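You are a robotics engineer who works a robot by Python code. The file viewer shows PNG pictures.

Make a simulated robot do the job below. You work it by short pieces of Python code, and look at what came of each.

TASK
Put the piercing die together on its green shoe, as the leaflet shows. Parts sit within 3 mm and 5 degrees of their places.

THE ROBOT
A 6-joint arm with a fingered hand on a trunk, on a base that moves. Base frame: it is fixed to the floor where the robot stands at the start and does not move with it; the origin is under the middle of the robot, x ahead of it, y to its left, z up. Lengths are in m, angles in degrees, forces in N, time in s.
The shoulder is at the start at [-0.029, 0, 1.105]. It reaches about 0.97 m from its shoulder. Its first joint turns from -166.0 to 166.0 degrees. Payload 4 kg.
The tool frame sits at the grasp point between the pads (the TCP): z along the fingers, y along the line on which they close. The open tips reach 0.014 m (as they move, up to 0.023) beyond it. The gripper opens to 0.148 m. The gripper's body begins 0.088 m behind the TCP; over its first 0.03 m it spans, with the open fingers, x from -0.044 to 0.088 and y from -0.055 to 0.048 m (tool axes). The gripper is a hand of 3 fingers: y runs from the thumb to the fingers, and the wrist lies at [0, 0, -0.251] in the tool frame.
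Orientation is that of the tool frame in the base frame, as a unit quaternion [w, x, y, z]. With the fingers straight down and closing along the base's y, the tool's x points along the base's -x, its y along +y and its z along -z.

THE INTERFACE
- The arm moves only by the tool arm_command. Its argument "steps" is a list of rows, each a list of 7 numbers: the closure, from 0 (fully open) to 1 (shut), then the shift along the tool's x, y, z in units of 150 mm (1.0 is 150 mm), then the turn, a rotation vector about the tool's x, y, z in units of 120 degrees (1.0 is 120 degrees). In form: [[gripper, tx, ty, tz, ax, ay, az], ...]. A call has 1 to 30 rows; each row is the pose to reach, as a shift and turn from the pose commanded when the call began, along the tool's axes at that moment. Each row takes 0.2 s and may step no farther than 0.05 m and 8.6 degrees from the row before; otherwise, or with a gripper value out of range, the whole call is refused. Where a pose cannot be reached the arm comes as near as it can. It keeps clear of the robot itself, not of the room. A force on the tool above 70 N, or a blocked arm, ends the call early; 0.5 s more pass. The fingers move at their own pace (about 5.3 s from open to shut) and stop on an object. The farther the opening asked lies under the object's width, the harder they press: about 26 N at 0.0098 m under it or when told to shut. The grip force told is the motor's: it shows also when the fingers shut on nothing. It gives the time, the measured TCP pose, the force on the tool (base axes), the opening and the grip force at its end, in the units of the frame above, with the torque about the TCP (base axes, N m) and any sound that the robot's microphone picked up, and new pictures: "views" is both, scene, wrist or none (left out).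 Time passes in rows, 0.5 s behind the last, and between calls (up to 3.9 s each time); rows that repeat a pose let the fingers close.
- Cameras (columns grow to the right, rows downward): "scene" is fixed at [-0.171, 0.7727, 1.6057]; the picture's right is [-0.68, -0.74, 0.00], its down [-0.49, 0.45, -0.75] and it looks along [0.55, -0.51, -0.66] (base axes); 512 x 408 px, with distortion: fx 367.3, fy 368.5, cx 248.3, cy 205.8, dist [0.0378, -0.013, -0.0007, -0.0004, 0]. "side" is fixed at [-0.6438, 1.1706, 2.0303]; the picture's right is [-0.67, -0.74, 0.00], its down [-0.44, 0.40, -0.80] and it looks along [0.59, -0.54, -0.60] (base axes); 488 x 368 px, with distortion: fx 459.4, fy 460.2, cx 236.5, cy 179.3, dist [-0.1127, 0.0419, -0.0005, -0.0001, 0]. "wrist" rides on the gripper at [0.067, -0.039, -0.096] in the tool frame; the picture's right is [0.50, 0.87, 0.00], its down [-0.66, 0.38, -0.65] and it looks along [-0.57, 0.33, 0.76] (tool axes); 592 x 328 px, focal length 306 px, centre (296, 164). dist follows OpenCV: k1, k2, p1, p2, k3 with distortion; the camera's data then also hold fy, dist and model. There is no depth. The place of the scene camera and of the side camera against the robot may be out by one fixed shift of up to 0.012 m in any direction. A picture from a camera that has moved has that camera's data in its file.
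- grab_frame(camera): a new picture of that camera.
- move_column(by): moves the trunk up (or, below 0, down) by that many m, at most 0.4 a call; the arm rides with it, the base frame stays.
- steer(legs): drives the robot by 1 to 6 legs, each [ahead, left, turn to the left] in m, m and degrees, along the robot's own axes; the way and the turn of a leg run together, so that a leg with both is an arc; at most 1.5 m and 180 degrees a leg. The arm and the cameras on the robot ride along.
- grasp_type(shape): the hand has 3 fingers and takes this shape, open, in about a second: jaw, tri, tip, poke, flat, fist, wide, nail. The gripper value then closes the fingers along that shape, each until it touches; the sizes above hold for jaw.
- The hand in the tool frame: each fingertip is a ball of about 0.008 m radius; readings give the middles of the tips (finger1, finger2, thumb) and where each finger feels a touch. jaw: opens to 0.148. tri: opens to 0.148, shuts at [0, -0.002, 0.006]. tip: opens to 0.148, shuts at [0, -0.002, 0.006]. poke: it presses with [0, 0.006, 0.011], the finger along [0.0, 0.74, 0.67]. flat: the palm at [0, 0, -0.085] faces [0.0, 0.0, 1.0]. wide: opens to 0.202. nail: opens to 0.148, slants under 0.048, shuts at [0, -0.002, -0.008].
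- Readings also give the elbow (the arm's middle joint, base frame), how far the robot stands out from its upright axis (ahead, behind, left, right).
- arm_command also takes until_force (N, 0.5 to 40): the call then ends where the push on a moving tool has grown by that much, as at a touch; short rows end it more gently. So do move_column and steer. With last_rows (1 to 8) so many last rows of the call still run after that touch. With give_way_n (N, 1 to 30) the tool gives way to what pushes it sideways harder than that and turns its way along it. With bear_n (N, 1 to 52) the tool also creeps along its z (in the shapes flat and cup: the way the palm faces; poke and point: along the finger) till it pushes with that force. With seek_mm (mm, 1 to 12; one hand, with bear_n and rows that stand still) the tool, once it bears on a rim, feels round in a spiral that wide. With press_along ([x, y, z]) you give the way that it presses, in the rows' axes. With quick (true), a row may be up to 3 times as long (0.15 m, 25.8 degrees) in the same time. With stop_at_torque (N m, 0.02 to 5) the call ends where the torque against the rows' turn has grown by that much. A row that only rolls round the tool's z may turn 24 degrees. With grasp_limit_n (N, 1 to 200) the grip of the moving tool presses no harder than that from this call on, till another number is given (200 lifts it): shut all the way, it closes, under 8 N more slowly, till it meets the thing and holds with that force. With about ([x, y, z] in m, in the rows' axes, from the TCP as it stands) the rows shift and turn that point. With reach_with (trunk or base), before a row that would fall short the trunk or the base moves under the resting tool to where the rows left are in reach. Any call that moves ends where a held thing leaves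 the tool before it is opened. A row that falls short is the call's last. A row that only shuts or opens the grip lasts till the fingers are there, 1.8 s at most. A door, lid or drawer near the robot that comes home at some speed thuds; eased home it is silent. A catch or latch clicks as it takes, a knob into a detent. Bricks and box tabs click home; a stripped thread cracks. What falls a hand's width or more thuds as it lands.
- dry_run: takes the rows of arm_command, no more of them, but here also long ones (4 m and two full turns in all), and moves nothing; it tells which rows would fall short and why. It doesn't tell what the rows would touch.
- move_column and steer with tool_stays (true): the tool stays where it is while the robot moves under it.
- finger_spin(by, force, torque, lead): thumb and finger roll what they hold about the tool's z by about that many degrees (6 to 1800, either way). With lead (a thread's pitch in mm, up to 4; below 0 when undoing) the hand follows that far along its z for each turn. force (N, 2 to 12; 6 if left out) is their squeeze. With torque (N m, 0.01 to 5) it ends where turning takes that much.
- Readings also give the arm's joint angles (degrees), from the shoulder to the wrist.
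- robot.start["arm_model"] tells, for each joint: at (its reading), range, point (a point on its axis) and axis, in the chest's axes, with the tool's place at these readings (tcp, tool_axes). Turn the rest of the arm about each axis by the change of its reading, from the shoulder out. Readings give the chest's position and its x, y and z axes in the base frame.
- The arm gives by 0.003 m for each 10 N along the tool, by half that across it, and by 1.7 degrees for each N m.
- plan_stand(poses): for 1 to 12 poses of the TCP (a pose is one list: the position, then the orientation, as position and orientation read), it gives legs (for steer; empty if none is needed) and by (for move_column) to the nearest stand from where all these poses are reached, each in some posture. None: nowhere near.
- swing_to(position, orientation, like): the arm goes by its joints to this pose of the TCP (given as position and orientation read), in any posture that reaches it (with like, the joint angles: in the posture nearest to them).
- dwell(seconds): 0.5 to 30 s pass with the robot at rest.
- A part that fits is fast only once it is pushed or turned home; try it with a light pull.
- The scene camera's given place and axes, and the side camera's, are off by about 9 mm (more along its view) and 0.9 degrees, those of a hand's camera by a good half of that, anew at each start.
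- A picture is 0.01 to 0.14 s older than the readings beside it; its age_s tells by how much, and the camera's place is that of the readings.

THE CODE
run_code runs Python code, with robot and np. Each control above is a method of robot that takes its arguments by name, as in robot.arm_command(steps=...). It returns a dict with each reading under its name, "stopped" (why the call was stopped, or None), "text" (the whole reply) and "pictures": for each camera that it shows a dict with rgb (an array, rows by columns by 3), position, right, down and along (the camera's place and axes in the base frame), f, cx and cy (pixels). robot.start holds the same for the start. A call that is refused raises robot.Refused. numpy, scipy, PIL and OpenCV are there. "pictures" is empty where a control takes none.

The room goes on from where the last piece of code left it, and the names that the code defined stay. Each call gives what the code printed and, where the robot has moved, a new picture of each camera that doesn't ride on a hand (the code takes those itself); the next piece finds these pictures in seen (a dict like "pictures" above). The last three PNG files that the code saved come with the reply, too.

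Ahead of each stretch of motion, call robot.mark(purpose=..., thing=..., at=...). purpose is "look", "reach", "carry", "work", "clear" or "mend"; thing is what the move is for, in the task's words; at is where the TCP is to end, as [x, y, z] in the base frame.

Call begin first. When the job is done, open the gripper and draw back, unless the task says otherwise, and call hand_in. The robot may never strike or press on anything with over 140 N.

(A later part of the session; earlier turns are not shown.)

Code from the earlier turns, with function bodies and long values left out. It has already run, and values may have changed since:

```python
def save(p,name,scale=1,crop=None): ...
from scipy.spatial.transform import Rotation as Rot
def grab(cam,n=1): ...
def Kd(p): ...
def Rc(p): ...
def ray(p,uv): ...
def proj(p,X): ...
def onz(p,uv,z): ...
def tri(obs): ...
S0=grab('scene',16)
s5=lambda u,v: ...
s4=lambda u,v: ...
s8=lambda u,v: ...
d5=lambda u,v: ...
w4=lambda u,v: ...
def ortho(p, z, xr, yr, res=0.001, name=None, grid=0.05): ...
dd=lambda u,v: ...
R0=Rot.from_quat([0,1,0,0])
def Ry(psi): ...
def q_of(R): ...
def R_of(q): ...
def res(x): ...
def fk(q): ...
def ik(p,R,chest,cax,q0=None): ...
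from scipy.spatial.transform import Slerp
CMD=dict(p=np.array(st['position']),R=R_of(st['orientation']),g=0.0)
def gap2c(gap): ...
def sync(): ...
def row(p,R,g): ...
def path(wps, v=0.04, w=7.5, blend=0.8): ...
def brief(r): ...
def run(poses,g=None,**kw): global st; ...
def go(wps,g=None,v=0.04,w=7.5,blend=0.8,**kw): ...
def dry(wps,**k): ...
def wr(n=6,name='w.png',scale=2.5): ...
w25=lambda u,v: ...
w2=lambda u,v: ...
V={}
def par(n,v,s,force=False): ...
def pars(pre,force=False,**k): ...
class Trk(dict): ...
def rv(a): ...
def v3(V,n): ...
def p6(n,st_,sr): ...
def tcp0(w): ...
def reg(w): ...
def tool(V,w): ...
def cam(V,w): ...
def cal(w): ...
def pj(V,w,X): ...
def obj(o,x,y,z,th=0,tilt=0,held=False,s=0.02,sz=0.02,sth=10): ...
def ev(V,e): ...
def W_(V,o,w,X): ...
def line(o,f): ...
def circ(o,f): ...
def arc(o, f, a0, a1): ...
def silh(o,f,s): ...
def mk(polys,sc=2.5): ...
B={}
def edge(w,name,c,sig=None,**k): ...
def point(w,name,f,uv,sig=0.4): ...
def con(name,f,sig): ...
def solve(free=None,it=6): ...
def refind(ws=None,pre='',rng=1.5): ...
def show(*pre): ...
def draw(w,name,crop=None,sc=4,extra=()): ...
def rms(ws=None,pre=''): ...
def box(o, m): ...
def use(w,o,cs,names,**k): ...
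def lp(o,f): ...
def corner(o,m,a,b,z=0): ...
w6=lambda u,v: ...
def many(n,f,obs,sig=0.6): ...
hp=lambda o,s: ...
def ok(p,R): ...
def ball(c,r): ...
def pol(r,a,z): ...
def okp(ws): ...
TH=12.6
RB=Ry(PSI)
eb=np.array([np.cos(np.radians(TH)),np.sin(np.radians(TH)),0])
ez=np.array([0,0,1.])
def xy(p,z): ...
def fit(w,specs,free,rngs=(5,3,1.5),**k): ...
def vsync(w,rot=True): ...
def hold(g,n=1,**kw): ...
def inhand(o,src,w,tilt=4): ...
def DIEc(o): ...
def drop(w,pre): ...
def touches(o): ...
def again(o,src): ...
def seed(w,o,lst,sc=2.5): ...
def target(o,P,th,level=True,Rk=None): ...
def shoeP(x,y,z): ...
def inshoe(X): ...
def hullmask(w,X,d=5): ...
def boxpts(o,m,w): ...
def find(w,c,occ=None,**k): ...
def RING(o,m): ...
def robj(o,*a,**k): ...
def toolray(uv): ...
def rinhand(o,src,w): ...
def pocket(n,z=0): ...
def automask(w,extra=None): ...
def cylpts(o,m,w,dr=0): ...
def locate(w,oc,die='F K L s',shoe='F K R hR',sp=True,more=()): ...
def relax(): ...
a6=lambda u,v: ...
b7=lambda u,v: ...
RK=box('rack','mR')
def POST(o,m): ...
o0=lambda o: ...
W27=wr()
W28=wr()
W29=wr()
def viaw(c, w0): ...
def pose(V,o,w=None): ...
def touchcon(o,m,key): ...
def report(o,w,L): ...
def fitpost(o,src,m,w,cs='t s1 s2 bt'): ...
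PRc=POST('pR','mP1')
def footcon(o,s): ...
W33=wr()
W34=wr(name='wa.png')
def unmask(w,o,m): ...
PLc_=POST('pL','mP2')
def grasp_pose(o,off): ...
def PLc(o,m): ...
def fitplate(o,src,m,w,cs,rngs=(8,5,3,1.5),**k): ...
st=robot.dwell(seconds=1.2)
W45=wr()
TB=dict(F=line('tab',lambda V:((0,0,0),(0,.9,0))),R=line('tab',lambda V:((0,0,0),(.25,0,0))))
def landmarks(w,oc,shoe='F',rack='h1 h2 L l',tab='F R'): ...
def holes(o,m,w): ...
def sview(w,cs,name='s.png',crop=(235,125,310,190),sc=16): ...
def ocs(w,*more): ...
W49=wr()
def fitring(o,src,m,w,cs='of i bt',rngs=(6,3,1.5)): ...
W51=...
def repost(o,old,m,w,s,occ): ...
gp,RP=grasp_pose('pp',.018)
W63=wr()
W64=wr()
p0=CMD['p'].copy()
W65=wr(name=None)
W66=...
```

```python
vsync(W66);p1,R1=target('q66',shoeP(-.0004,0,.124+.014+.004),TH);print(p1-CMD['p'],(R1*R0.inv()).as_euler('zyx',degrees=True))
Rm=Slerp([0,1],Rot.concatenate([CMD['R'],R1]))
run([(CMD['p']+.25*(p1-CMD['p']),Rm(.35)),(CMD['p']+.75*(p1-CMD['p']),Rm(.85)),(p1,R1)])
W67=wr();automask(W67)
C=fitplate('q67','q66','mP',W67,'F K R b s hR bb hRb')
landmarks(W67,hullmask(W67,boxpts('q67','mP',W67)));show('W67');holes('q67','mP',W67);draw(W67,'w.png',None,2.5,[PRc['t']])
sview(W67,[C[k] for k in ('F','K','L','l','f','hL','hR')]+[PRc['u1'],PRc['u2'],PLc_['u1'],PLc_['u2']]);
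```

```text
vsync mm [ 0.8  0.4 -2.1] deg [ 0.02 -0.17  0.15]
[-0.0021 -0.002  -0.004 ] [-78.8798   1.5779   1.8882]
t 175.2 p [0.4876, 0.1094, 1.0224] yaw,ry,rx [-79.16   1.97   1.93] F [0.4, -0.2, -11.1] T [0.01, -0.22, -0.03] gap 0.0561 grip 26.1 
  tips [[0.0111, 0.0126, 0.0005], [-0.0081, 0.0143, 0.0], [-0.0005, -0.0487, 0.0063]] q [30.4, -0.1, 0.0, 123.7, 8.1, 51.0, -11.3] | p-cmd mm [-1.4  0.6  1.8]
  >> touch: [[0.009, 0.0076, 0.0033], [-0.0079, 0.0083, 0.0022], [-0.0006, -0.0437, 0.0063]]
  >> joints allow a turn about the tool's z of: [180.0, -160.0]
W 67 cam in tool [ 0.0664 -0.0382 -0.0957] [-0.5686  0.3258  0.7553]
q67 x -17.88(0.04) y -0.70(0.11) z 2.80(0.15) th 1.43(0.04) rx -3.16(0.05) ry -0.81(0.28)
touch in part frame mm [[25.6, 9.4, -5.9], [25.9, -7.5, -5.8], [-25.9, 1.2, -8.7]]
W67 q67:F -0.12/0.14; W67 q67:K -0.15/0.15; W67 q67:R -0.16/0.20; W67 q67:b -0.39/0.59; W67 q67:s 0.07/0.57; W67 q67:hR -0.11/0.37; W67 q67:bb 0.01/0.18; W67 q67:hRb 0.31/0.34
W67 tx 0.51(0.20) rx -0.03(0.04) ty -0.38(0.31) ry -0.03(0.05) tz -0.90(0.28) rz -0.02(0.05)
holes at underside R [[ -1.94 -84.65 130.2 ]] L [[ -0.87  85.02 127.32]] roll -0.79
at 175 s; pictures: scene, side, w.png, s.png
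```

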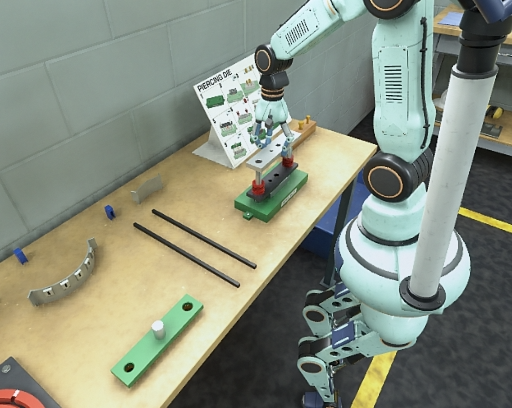

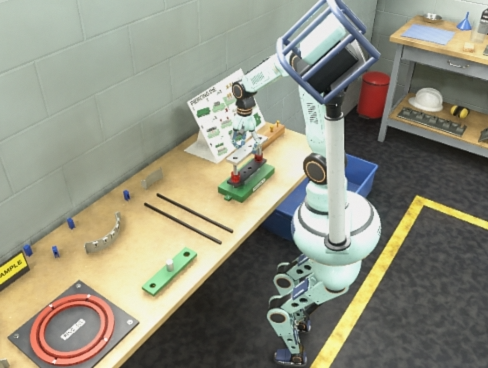

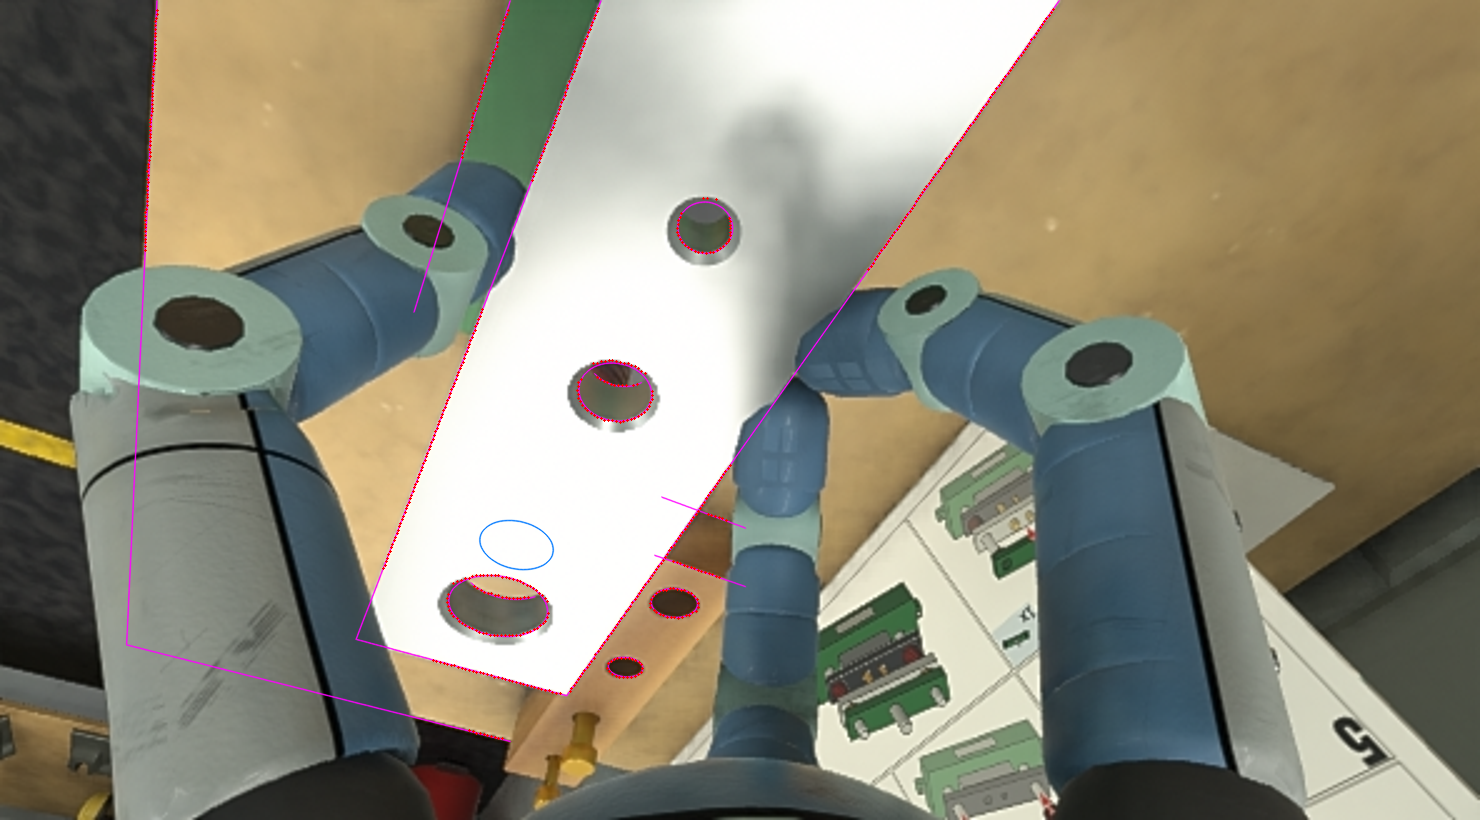

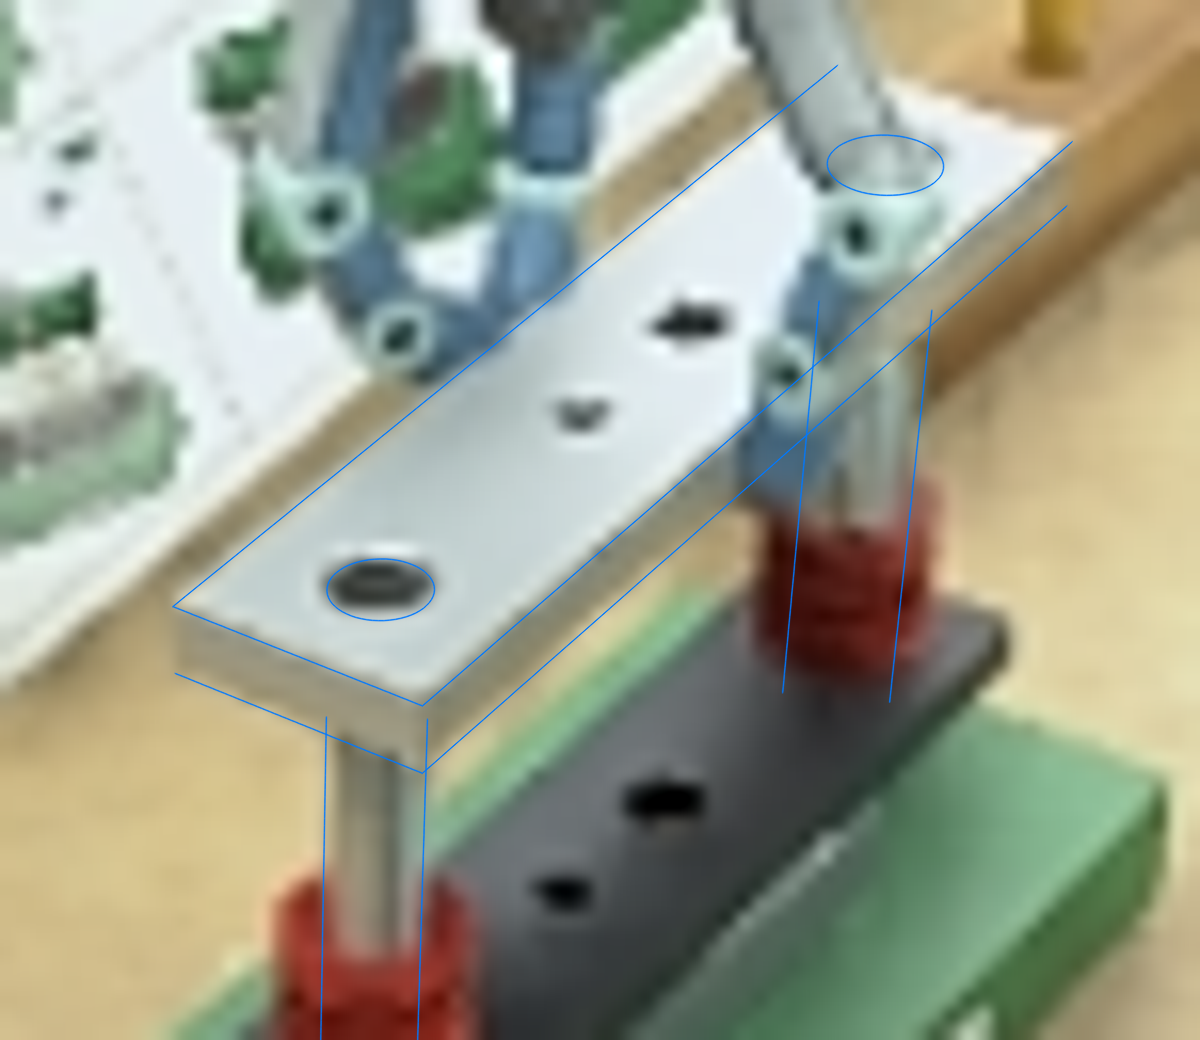

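```python
vsync(W67);p1,R1=target('q67',shoeP(-.0005,0,.124+.014+.001),TH)
Rm=Slerp([0,1],Rot.concatenate([CMD['R'],R1]));R1=Rot.from_rotvec(np.radians(.7)*eb)*Rm(.65)
go([(p1,R1),(p1-.063*ez,R1)],v=.005,w=.8,blend=.3,until_force=8)
W68=wr();automask(W68)
C=fitplate('q68','q67','mP',W68,'F K R b s bb',rngs=(12,8,5,3,1.5))
oc=hullmask(W68,boxpts('q68','mP',W68))|hullmask(W68,boxpts('kS','mK',W68));landmarks(W68,ocs(W68,oc),shoe='F K R');holes('q68','mP',W68);draw(W68,'w.png',None,2.5,[PRc['t']]);sview(W68,[],crop=(225,120,315,225),sc=10);
```

```text
vsync mm [-0.7 -0.   0.9] deg [-0.06  0.39 -0.32]
t 179.1 p [0.4895, 0.1083, 0.9583] yaw,ry,rx [-78.75   1.3    3.29] F [-0.3, 0.3, -7.6] T [0.03, -0.18, 0.0] gap 0.0564 grip 26.2 
  tips [[0.0097, 0.0115, 0.0008], [-0.0078, 0.0128, 0.001], [-0.0003, -0.0486, 0.0063]] q [30.7, 6.8, 0.0, 127.8, 12.1, 39.7, -16.3] | p-cmd mm [ 0.4 -0.4  3.3]
  >> touch: [[0.0107, 0.0069, 0.0032], [-0.0072, 0.0073, 0.0018], [0.001, -0.0451, 0.0066]]
  >> joints allow a turn about the tool's z of: [190.0, -150.0]
  >> stopped in row 16: the force on the tool changed by as much as was asked; the commanded pose now lies on the row's line, as far along as the tool got
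  stopped: stopped in row 16: the force on the tool changed by as much as was asked; the commanded pose now lies on the row's line, as far along as the tool got
W 68 cam in tool [ 0.0683 -0.0368 -0.0946] [-0.567   0.3271  0.7559]
q68 x -18.88(0.04) y -0.57(0.11) z 3.13(0.16) th 1.56(0.05) rx -3.58(0.06) ry -0.42(0.33)
touch in part frame mm [[26.0, 10.9, -5.8], [26.0, -7.0, -5.5], [-26.2, 2.9, -9.4]]
W68 q68:F -0.02/0.11; W68 q68:K -0.03/0.32; W68 q68:R -0.01/0.38; W68 q68:b -0.29/0.62; W68 q68:s 0.19/0.29; W68 q68:bb -0.00/0.10
holes at underside R [[  0.02 -85.42  65.37]] L [[-1.05 84.27 64.65]] roll -0.26
at 179 s; pictures: scene, side, w.png, s.png
```

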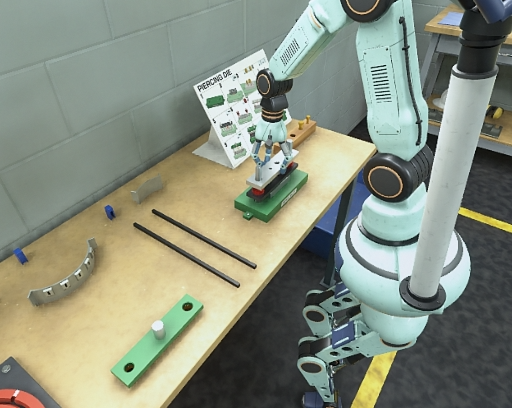

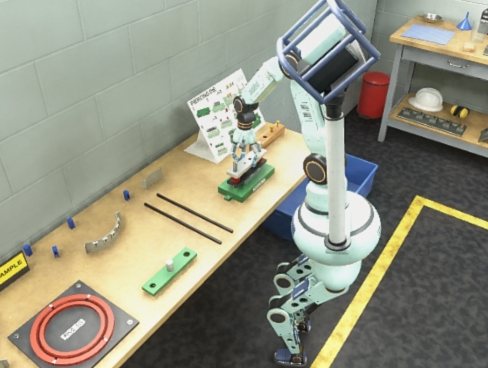

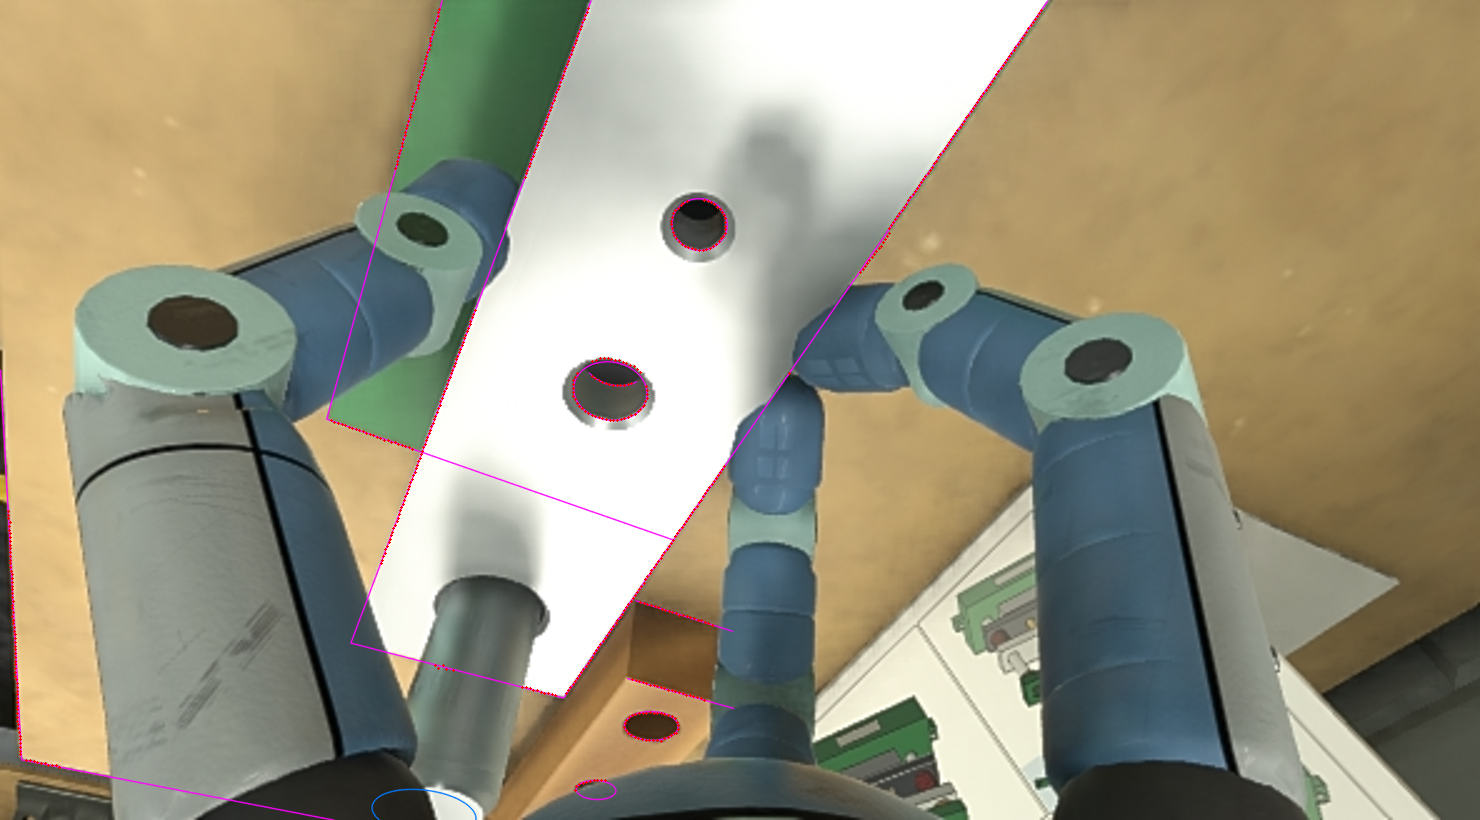

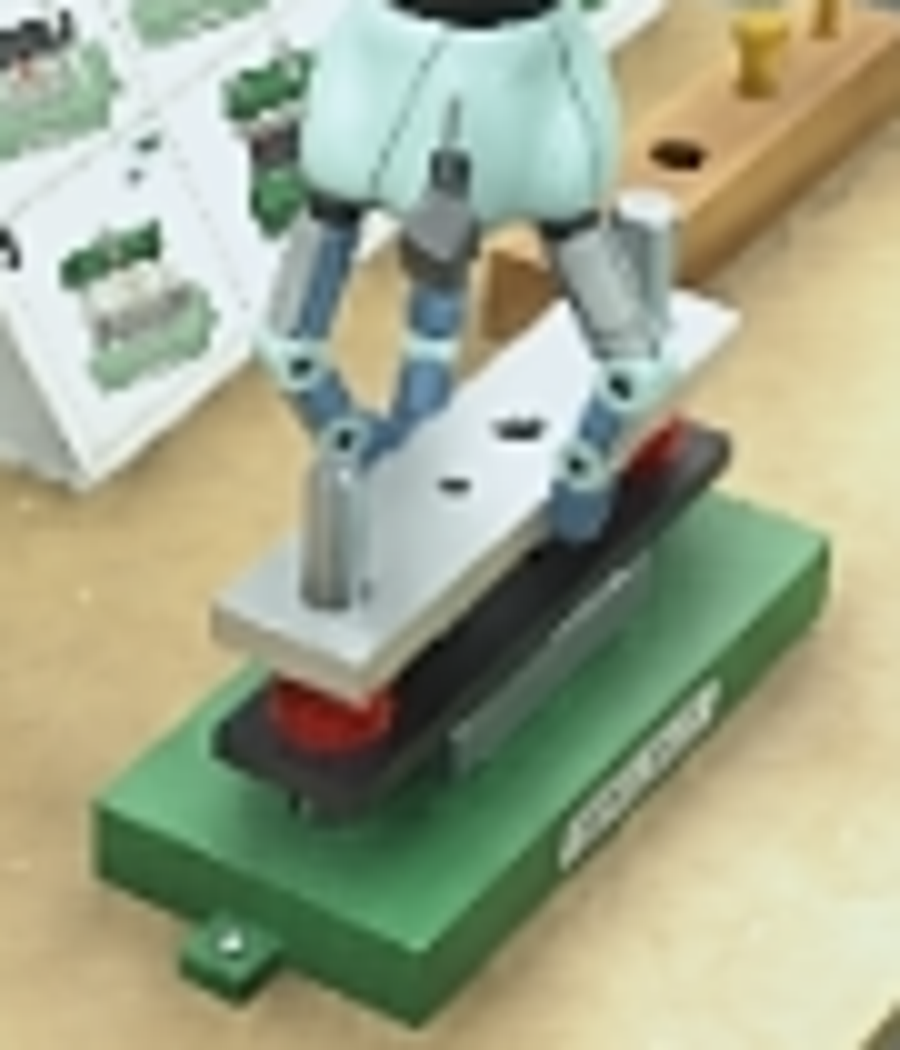

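```python
vsync(W68);robot.mark(purpose='clear',thing='silver punch plate',at=list(xy(CMD['p'],1.03)))
hold(gap2c(.098))
W69=wr(name=None);automask(W69)
obj('qS',*shoeP(0,0,.080),TH,tilt=2,s=.003,sz=.003,sth=2);QS=PLc('qS','mP')
oc=hullmask(W69,boxpts('qS','mP',W69))|hullmask(W69,boxpts('kS','mK',W69));landmarks(W69,ocs(W69,oc),shoe='F K R')
fit(W69,[('qS',QS,'F K R b s bb')],['qS'],thr=3,occ=ocs(W69));show('qS');holes('qS','mP',None)
ob=[(W28,(545,523)),(W29,(651,690)),(W51,(659,586)),(W45,(539,705)),(W27,(585,404))];os_=[(W28,(495,608)),(W29,(607,737)),(W51,(619,634)),(W34,(567,500)),(W33,(584,395)),(W27,(538,490))]
Xb=tri([(cal(w),np.array(uv)/2.5) for w,uv in ob]+[(cal(S0),s8(928,655))]);Xs=tri([(cal(w),np.array(uv)/2.5) for w,uv in os_]+[(cal(S0),s8(986,606))]);print(Xb,Xs)
def PUNCH(o,m):
    d=RING(o,m);d['k1']=silh(o,lambda V:(0,0,-.024,-.036,V[m+'.rs']),1);d['k2']=silh(o,lambda V:(0,0,-.024,-.036,V[m+'.rs']),-1)
    d['j1']=silh(o,lambda V:(0,0,-.024,-V[m+'.L']+.002,V[m+'.rs']),1);d['j2']=silh(o,lambda V:(0,0,-.024,-V[m+'.L']+.002,V[m+'.rs']),-1);d['tip']=arc(o,lambda V:(0,0,-V[m+'.L'],V[m+'.rs']),-70,70);return d
pars('mUb',r=(.0095,.002),h=(.01,.003),rs=(.006,.001),L=(.065,.01));pars('mUs',r=(.007,.002),h=(.01,.003),rs=(.0038,.001),L=(.065,.01))
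robj('ub',*Xb[0]);robj('us',*Xs[0]);UB=PUNCH('ub','mUb');US=PUNCH('us','mUs')
for r in (2.5,1.5):
    for w in (W28,W29,W51): use(w,'ub',UB,'of k1 k2',rng=r)
    for w in (W28,W29,W51,W34,W33): use(w,'us',US,'of k1 k2',rng=r)
    use(W28,'ub',UB,'on',rng=r);use(W34,'us',US,'on',rng=r);use(W33,'us',US,'on',rng=r)
    solve(['ub.','us.','mUb.','mUs.'])
show('ub','mUb','us','mUs');draw(W28,'wa.png',(180,170,240,255),12,[UB['bt'],US['bt']]);draw(W69,'w.png',None,2.5);save(W49['rgb'][::-1,::-1].copy(),'wb.png',8,(130,50,260,200))
```

```text
vsync mm [ 0.8  0.  -0.5] deg [-0.16  0.01  0.15]
t 180.5 p [0.4894, 0.1087, 0.9591] yaw,ry,rx [-78.75   1.3    3.29] F [0.4, 0.3, 1.0] T [0.0, 0.02, 0.05] gap 0.0999 grip 0.0 
  tips [[0.0492, 0.0287, 0.0063], [-0.0485, 0.0281, 0.006], [0.001, -0.0592, 0.006]] q [30.7, 6.7, 0.0, 128.0, 12.1, 39.7, -16.3] | p-cmd mm [-0.9  0.4  1.3]
  >> mean force: [-0.23, -0.16, -1.94]
  >> joints allow a turn about the tool's z of: [190.0, -150.0]
W 69 cam in tool [ 0.0666 -0.0385 -0.0956] [-0.5674  0.3263  0.756 ]
qS x 471.96(0.11) y 103.89(0.22) z 960.93(0.30) th 13.00(0.05) rx -0.03(0.15) ry -0.68(0.45)
holes at underside R [[  0.27 -85.39  65.13]] L [[-0.78 84.3  64.6 ]] roll 0.66
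(array([ 0.647 , -0.2191,  0.9199]), [array([ 1.4603, -1.2919]), array([-0.1989,  1.132 ]), array([-0.3142,  1.0371]), array([-0.0371, -0.3931]), array([ 0.9425, -0.8043]), array([0.2945, 0.1167])]) (array([ 0.6593, -0.2728,  0.9207]), [array([-0.1464, -0.0267]), array([0.0635, 0.6339]), array([-0.0032,  0.9568]), array([ 0.5637, -1.2816]), array([-0.5874,  0.5417]), array([ 0.1865, -0.2582]), array([-0.0182,  0.3725])])
ub x 647.42(0.37) y -219.09(0.64) z 921.02(0.55)
mUb r 9.59(0.11) h 10.00(0.00) rs 4.60(0.19) L 65.00(0.00)
us x 657.91(0.37) y -269.71(0.69) z 923.76(0.58)
mUs r 6.19(0.20) h 10.00(0.00) rs 5.34(0.14) L 65.00(0.00)
at 180 s; pictures: scene, side, wa.png, w.png, wb.png
```

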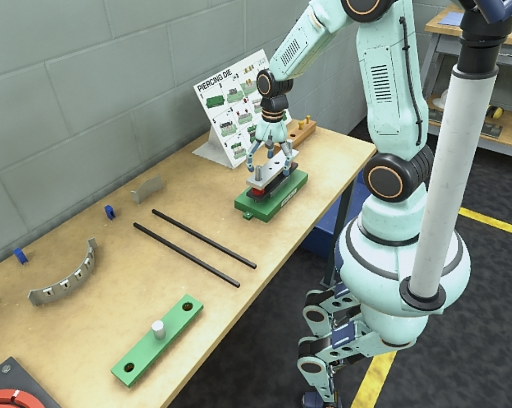

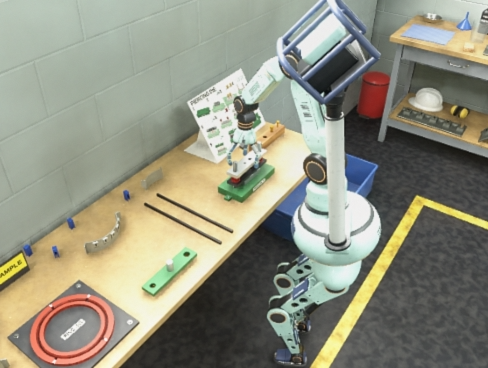

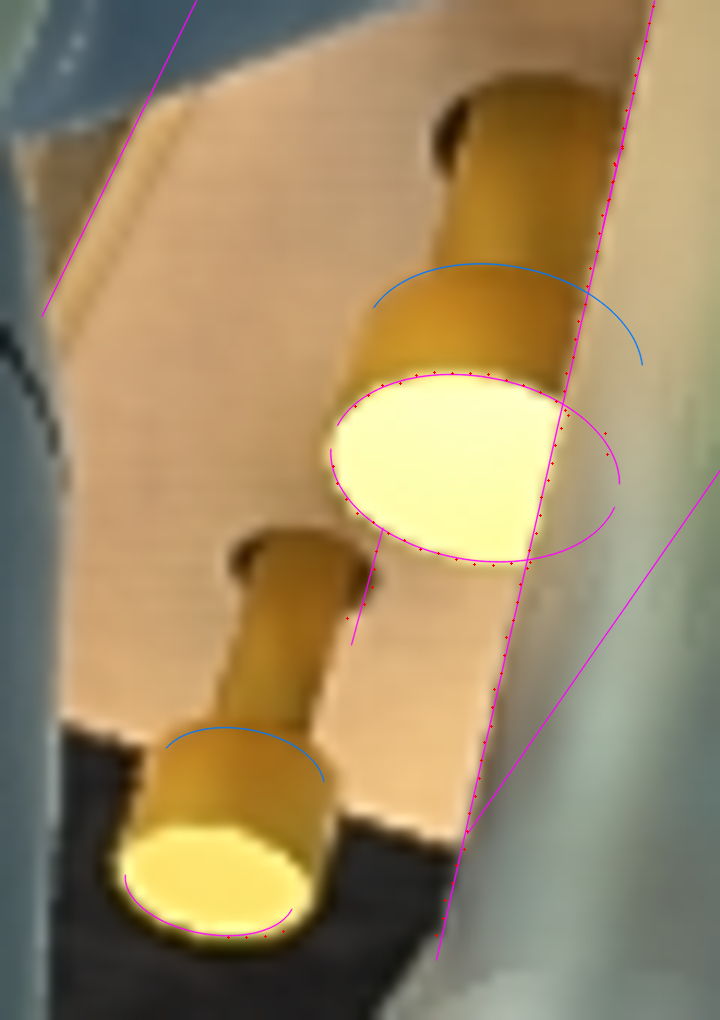

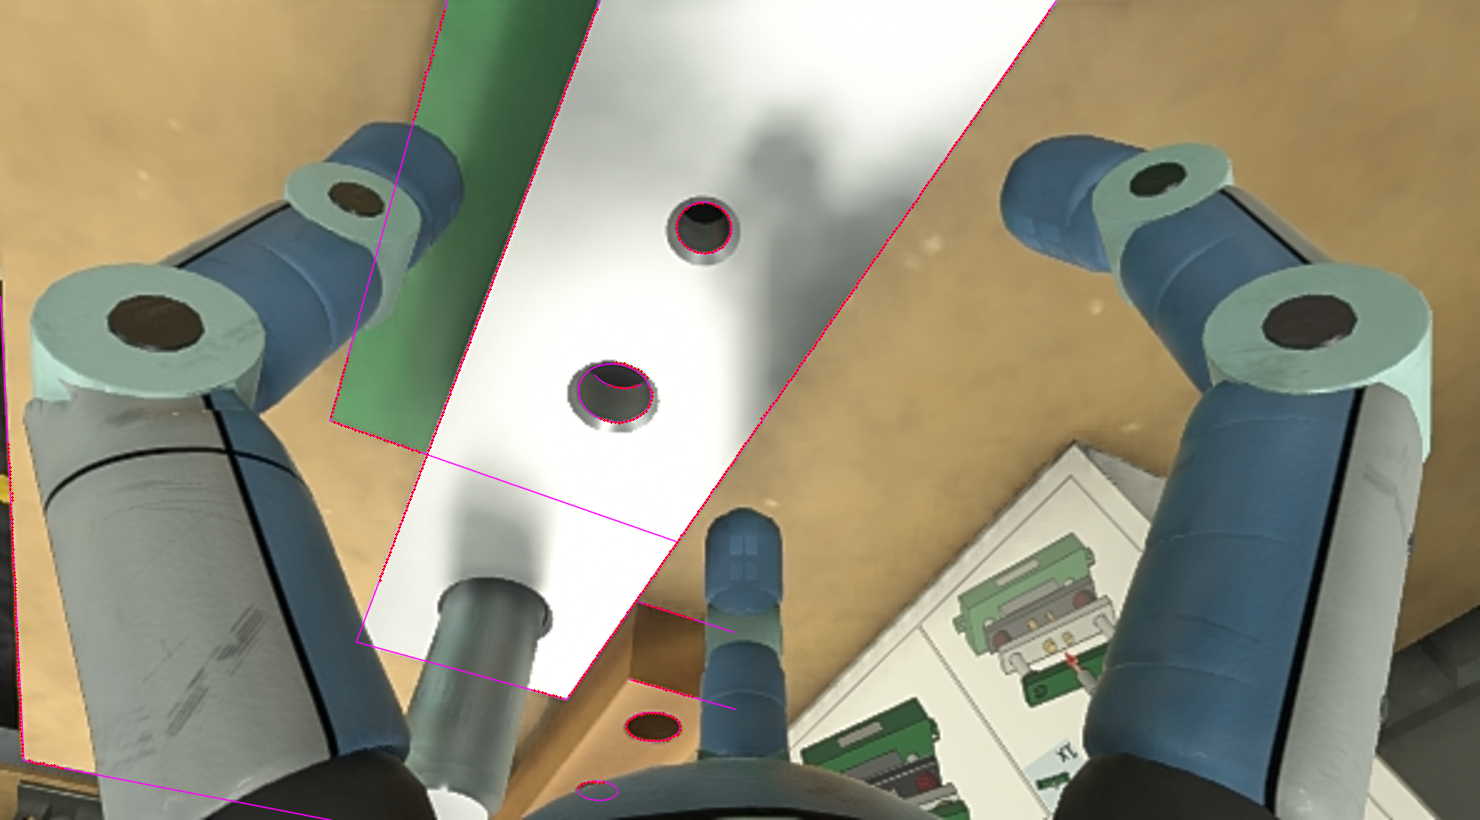

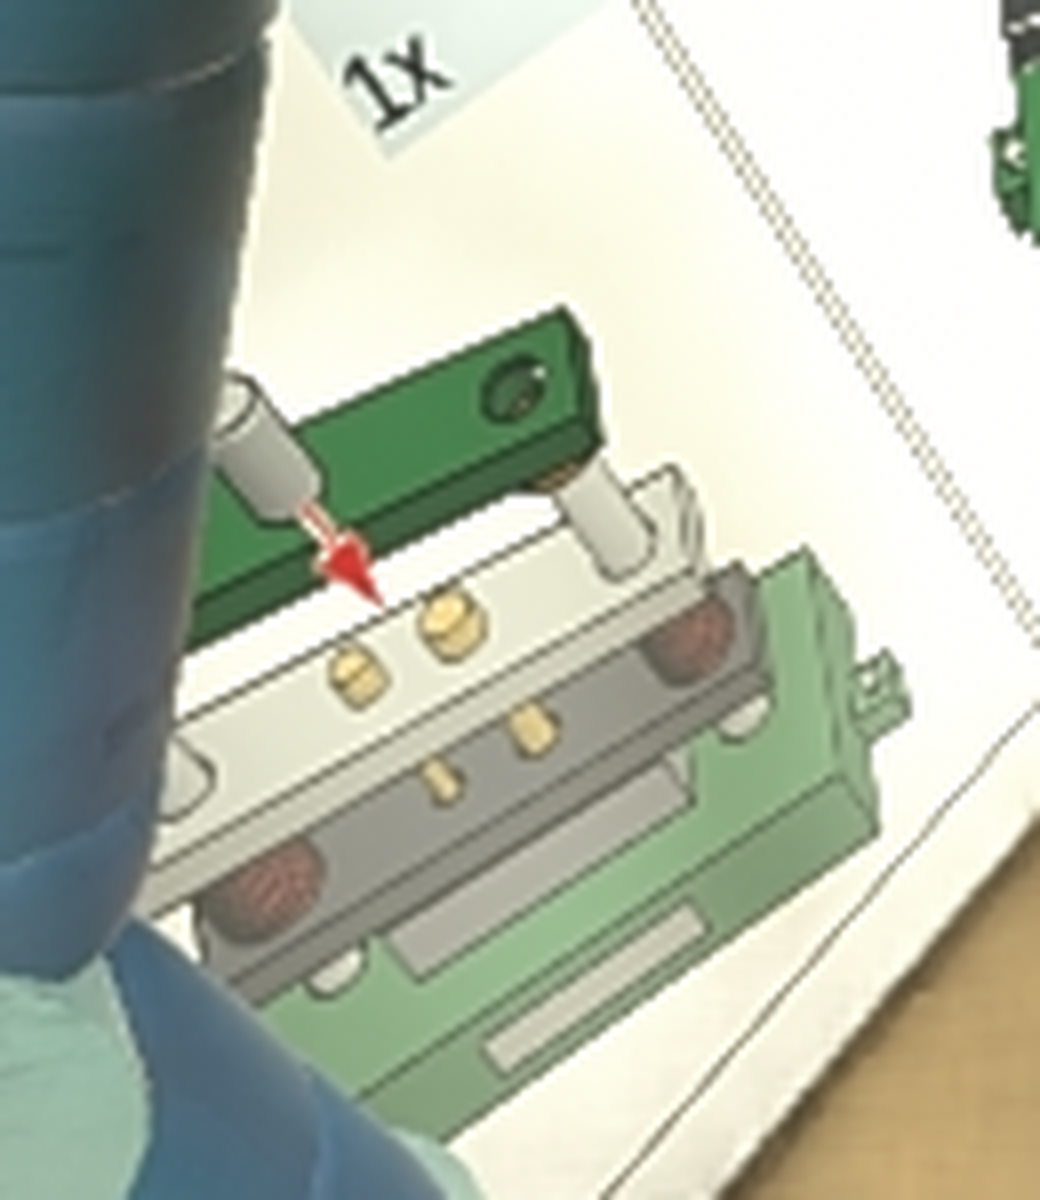

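```python
import inspect
print({k:round(v,4) for k,v in V.items() if k.startswith(('ub.','us.','mUb','mUs','rack.','mRK','top.','mT.'))})
print([(b['w']['id'] if b['w'] else None,b['name']) for b in B.values() if b['name'].startswith(('ub:','us:'))])
S=grab('scene',8);save(S,'s.png',3)
```

```text
{'mT.w': np.float64(0.0519), 'mT.l': np.float64(0.2197), 'mT.h': np.float64(0.0141), 'mT.hR': np.float64(0.0116), 'mT.hL': np.float64(0.0095), 'mT.b': 0.0065, 'mT.s': 0.0045, 'top.x': np.float64(0.2749), 'top.y': np.float64(0.6401), 'top.z': np.float64(0.8752), 'top.th': np.float64(12.7194), 'top.rx': 0.0, 'top.ry': 0.0, 'rack.x': np.float64(0.6397), 'rack.y': np.float64(-0.1851), 'rack.z': np.float64(0.8901), 'rack.th': np.float64(12.707), 'rack.rx': 0.0, 'rack.ry': 0.0, 'mUb.r': np.float64(0.0096), 'mUb.h': 0.01, 'mUb.rs': np.float64(0.0046), 'mUb.L': 0.065, 'mUs.r': np.float64(0.0062), 'mUs.h': 0.01, 'mUs.rs': np.float64(0.0053), 'mUs.L': 0.065, 'ub.x': np.float64(0.6474), 'ub.y': np.float64(-0.2191), 'ub.z': np.float64(0.921), 'ub.th': 0.0, 'ub.rx': 0.0, 'ub.ry': 0.0, 'us.x': np.float64(0.6579), 'us.y': np.float64(-0.2697), 'us.z': np.float64(0.9238), 'us.th': 0.0, 'us.rx': 0.0, 'us.ry': 0.0}
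[('W28', 'ub:of'), ('W28', 'ub:k2'), ('W29', 'ub:of'), ('W51', 'ub:of'), ('W28', 'us:of'), ('W28', 'us:k2'), ('W29', 'us:of'), ('W29', 'us:k1'), ('W29', 'us:k2'), ('W51', 'us:of'), ('W34', 'us:k2'), ('W33', 'us:k2'), ('W28', 'ub:on'), ('W34', 'us:on'), ('W33', 'us:on')]
at 180 s; pictures: s.png
```

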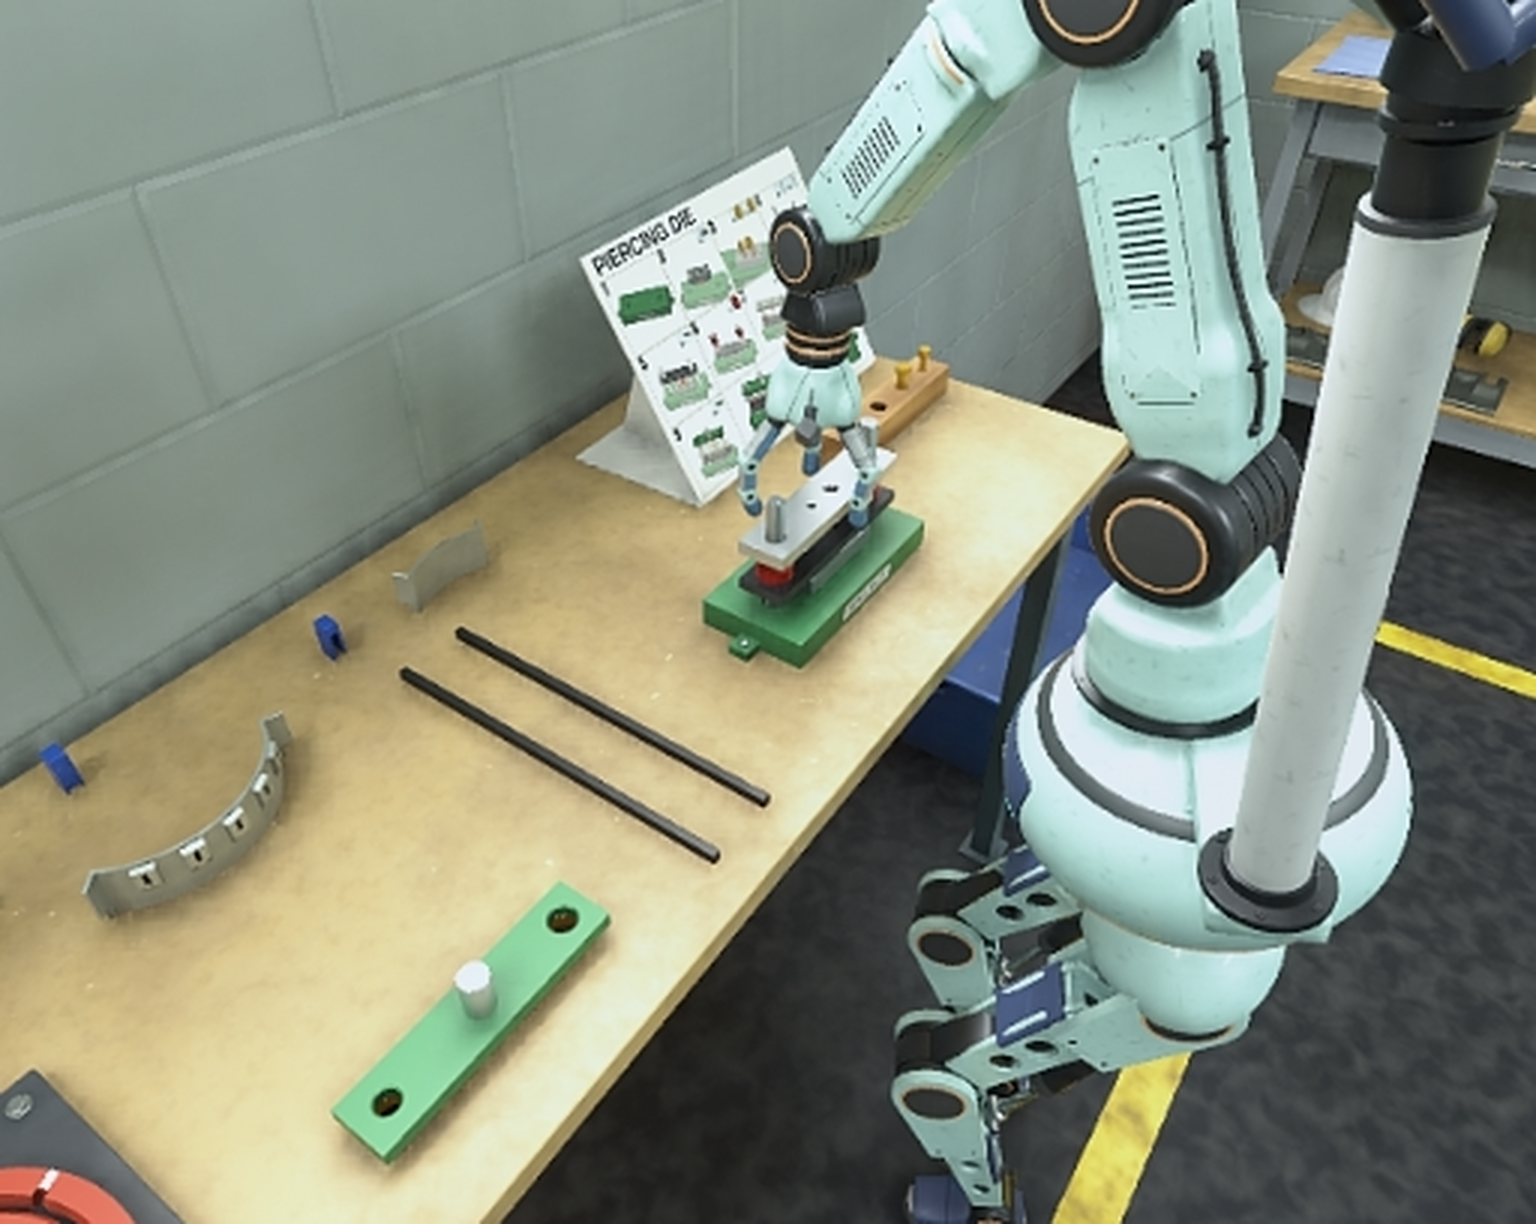

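```python
for k in [k for k,b in B.items() if b['name'].startswith(('us:','ub:k'))]: del B[k]
pars('mUb',True,r=(.0096,.0006),h=(.010,.002),rs=(.006,.0004),L=(.065,.01))
pars('mUs',True,r=(.0074,.0006),h=(.010,.002),rs=(.0038,.0004),L=(.065,.01))
robj('us',.6593,-.2728,.921,s=.003,sz=.002)
vsync(W69)
p0=CMD['p'].copy()
wps=[(xy(p0,1.06),RB),(np.array([.62,-.16,1.04]),RB),(np.array([.6474,-.2191,.962]),RB)]
print(okp(wps))
P=path(wps,v=.036,blend=.8)
print(np.round([p for p,R in P],3))
g0=CMD['g'];g1=gap2c(.036)
gs=[g0 if i<3 else g1 for i in range(len(P))]
robot.mark(purpose='reach',thing='large punch',at=[.6474,-.2191,.922])
run(P,gs)
w=wr();automask(w);W70=w;reg(w);print(w['id'])
```

```text
vsync mm [-1.   0.1  0.2] deg [ 0.04  0.03 -0.02]
every row is in reach
[[ 0.489  0.108  0.969]
 [ 0.489  0.108  0.996]
 [ 0.49   0.107  1.029]
 [ 0.495  0.096  1.052]
 [ 0.508  0.07   1.057]
 [ 0.523  0.039  1.055]
 [ 0.539  0.006  1.052]
 [ 0.555 -0.026  1.05 ]
 [ 0.57  -0.058  1.048]
 [ 0.586 -0.09   1.045]
 [ 0.601 -0.122  1.043]
 [ 0.616 -0.152  1.035]
 [ 0.628 -0.176  1.017]
 [ 0.637 -0.197  0.991]
 [ 0.644 -0.213  0.97 ]
 [ 0.647 -0.219  0.962]]
t 184.1 p [0.6464, -0.219, 0.965] yaw,ry,rx [-77.66   0.09   0.07] F [0.1, -0.4, 0.3] T [0.01, -0.01, -0.02] gap 0.0362 grip 0.0 
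  tips [[0.0229, 0.013, 0.0061], [-0.021, 0.0125, 0.0059], [0.0001, -0.0266, 0.0056]] q [64.7, 37.4, 0.0, 80.2, 9.0, 59.2, -46.4] | p-cmd mm [-1.   0.1  3. ]
  >> joints allow a turn about the tool's z of: [220.0, -120.0]
W 70 cam in tool [ 0.0658 -0.0382 -0.0939] [-0.5659  0.3258  0.7573]
W70
at 184 s; pictures: scene, side, w.png
```

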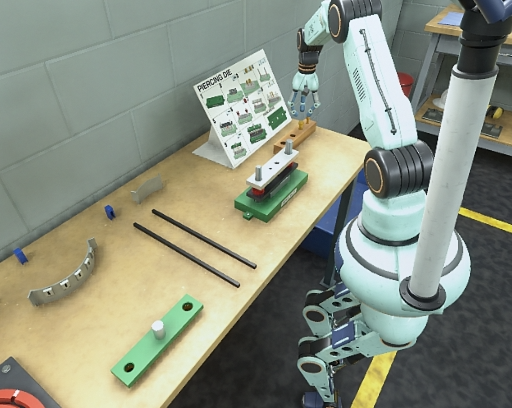

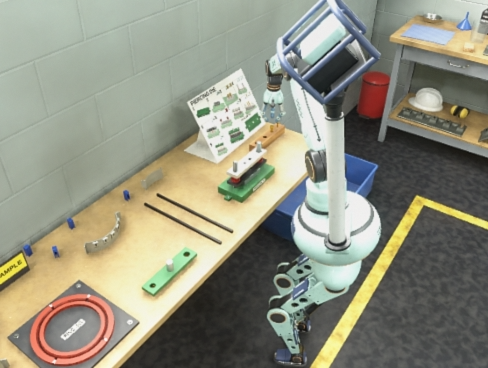

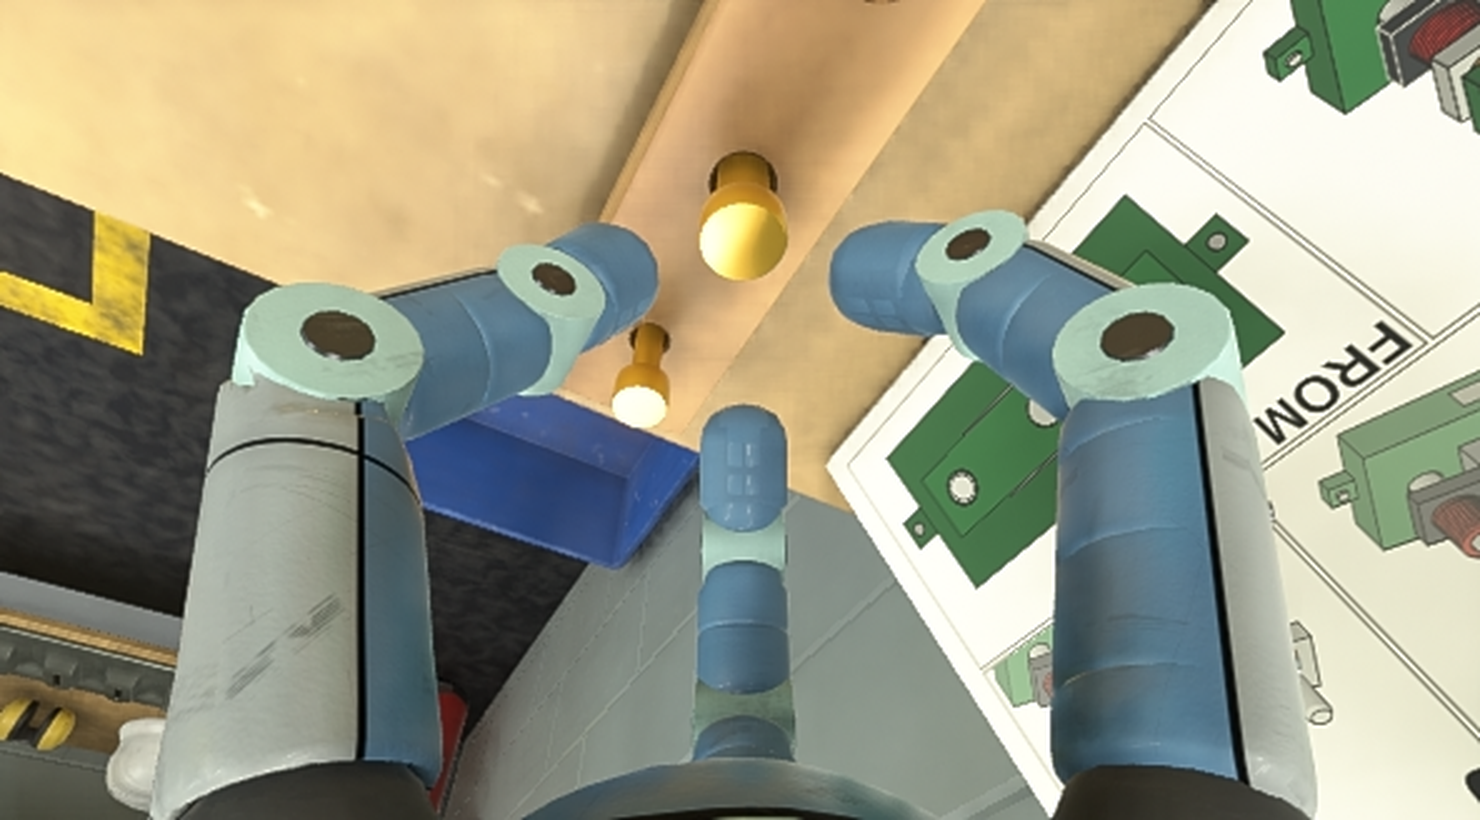

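```python
w=W70
for r in (4,2):
    use(w,'rack',RK,'f K l',rng=r);use(w,'tab',TB,'F R',rng=r);solve([w['id']+'.'])
show(w['id'])
def PUNCH2(o,m):
    d=PUNCH(o,m)
    for s,n in((1,'n1'),(-1,'n2')): d[n]=silh(o,lambda V:(0,0,-.021,-.030,V[m+'.rs']),s)
    return d
UB=PUNCH2('ub','mUb');US=PUNCH2('us','mUs')
draw(w,'a.png',(220,40,360,190),7,[UB[k] for k in 'o bt n1 n2 s1 s2'.split()]+[US[k] for k in 'o bt n1 n2 s1 s2'.split()])
save(w,'b.png',7,(220,40,360,190))
```

```text
W70 tx 0.69(0.19) rx -0.07(0.07) ty -0.82(0.37) ry -0.03(0.08) tz -0.32(0.31) rz 0.08(0.06)
at 184 s; pictures: a.png, b.png
```

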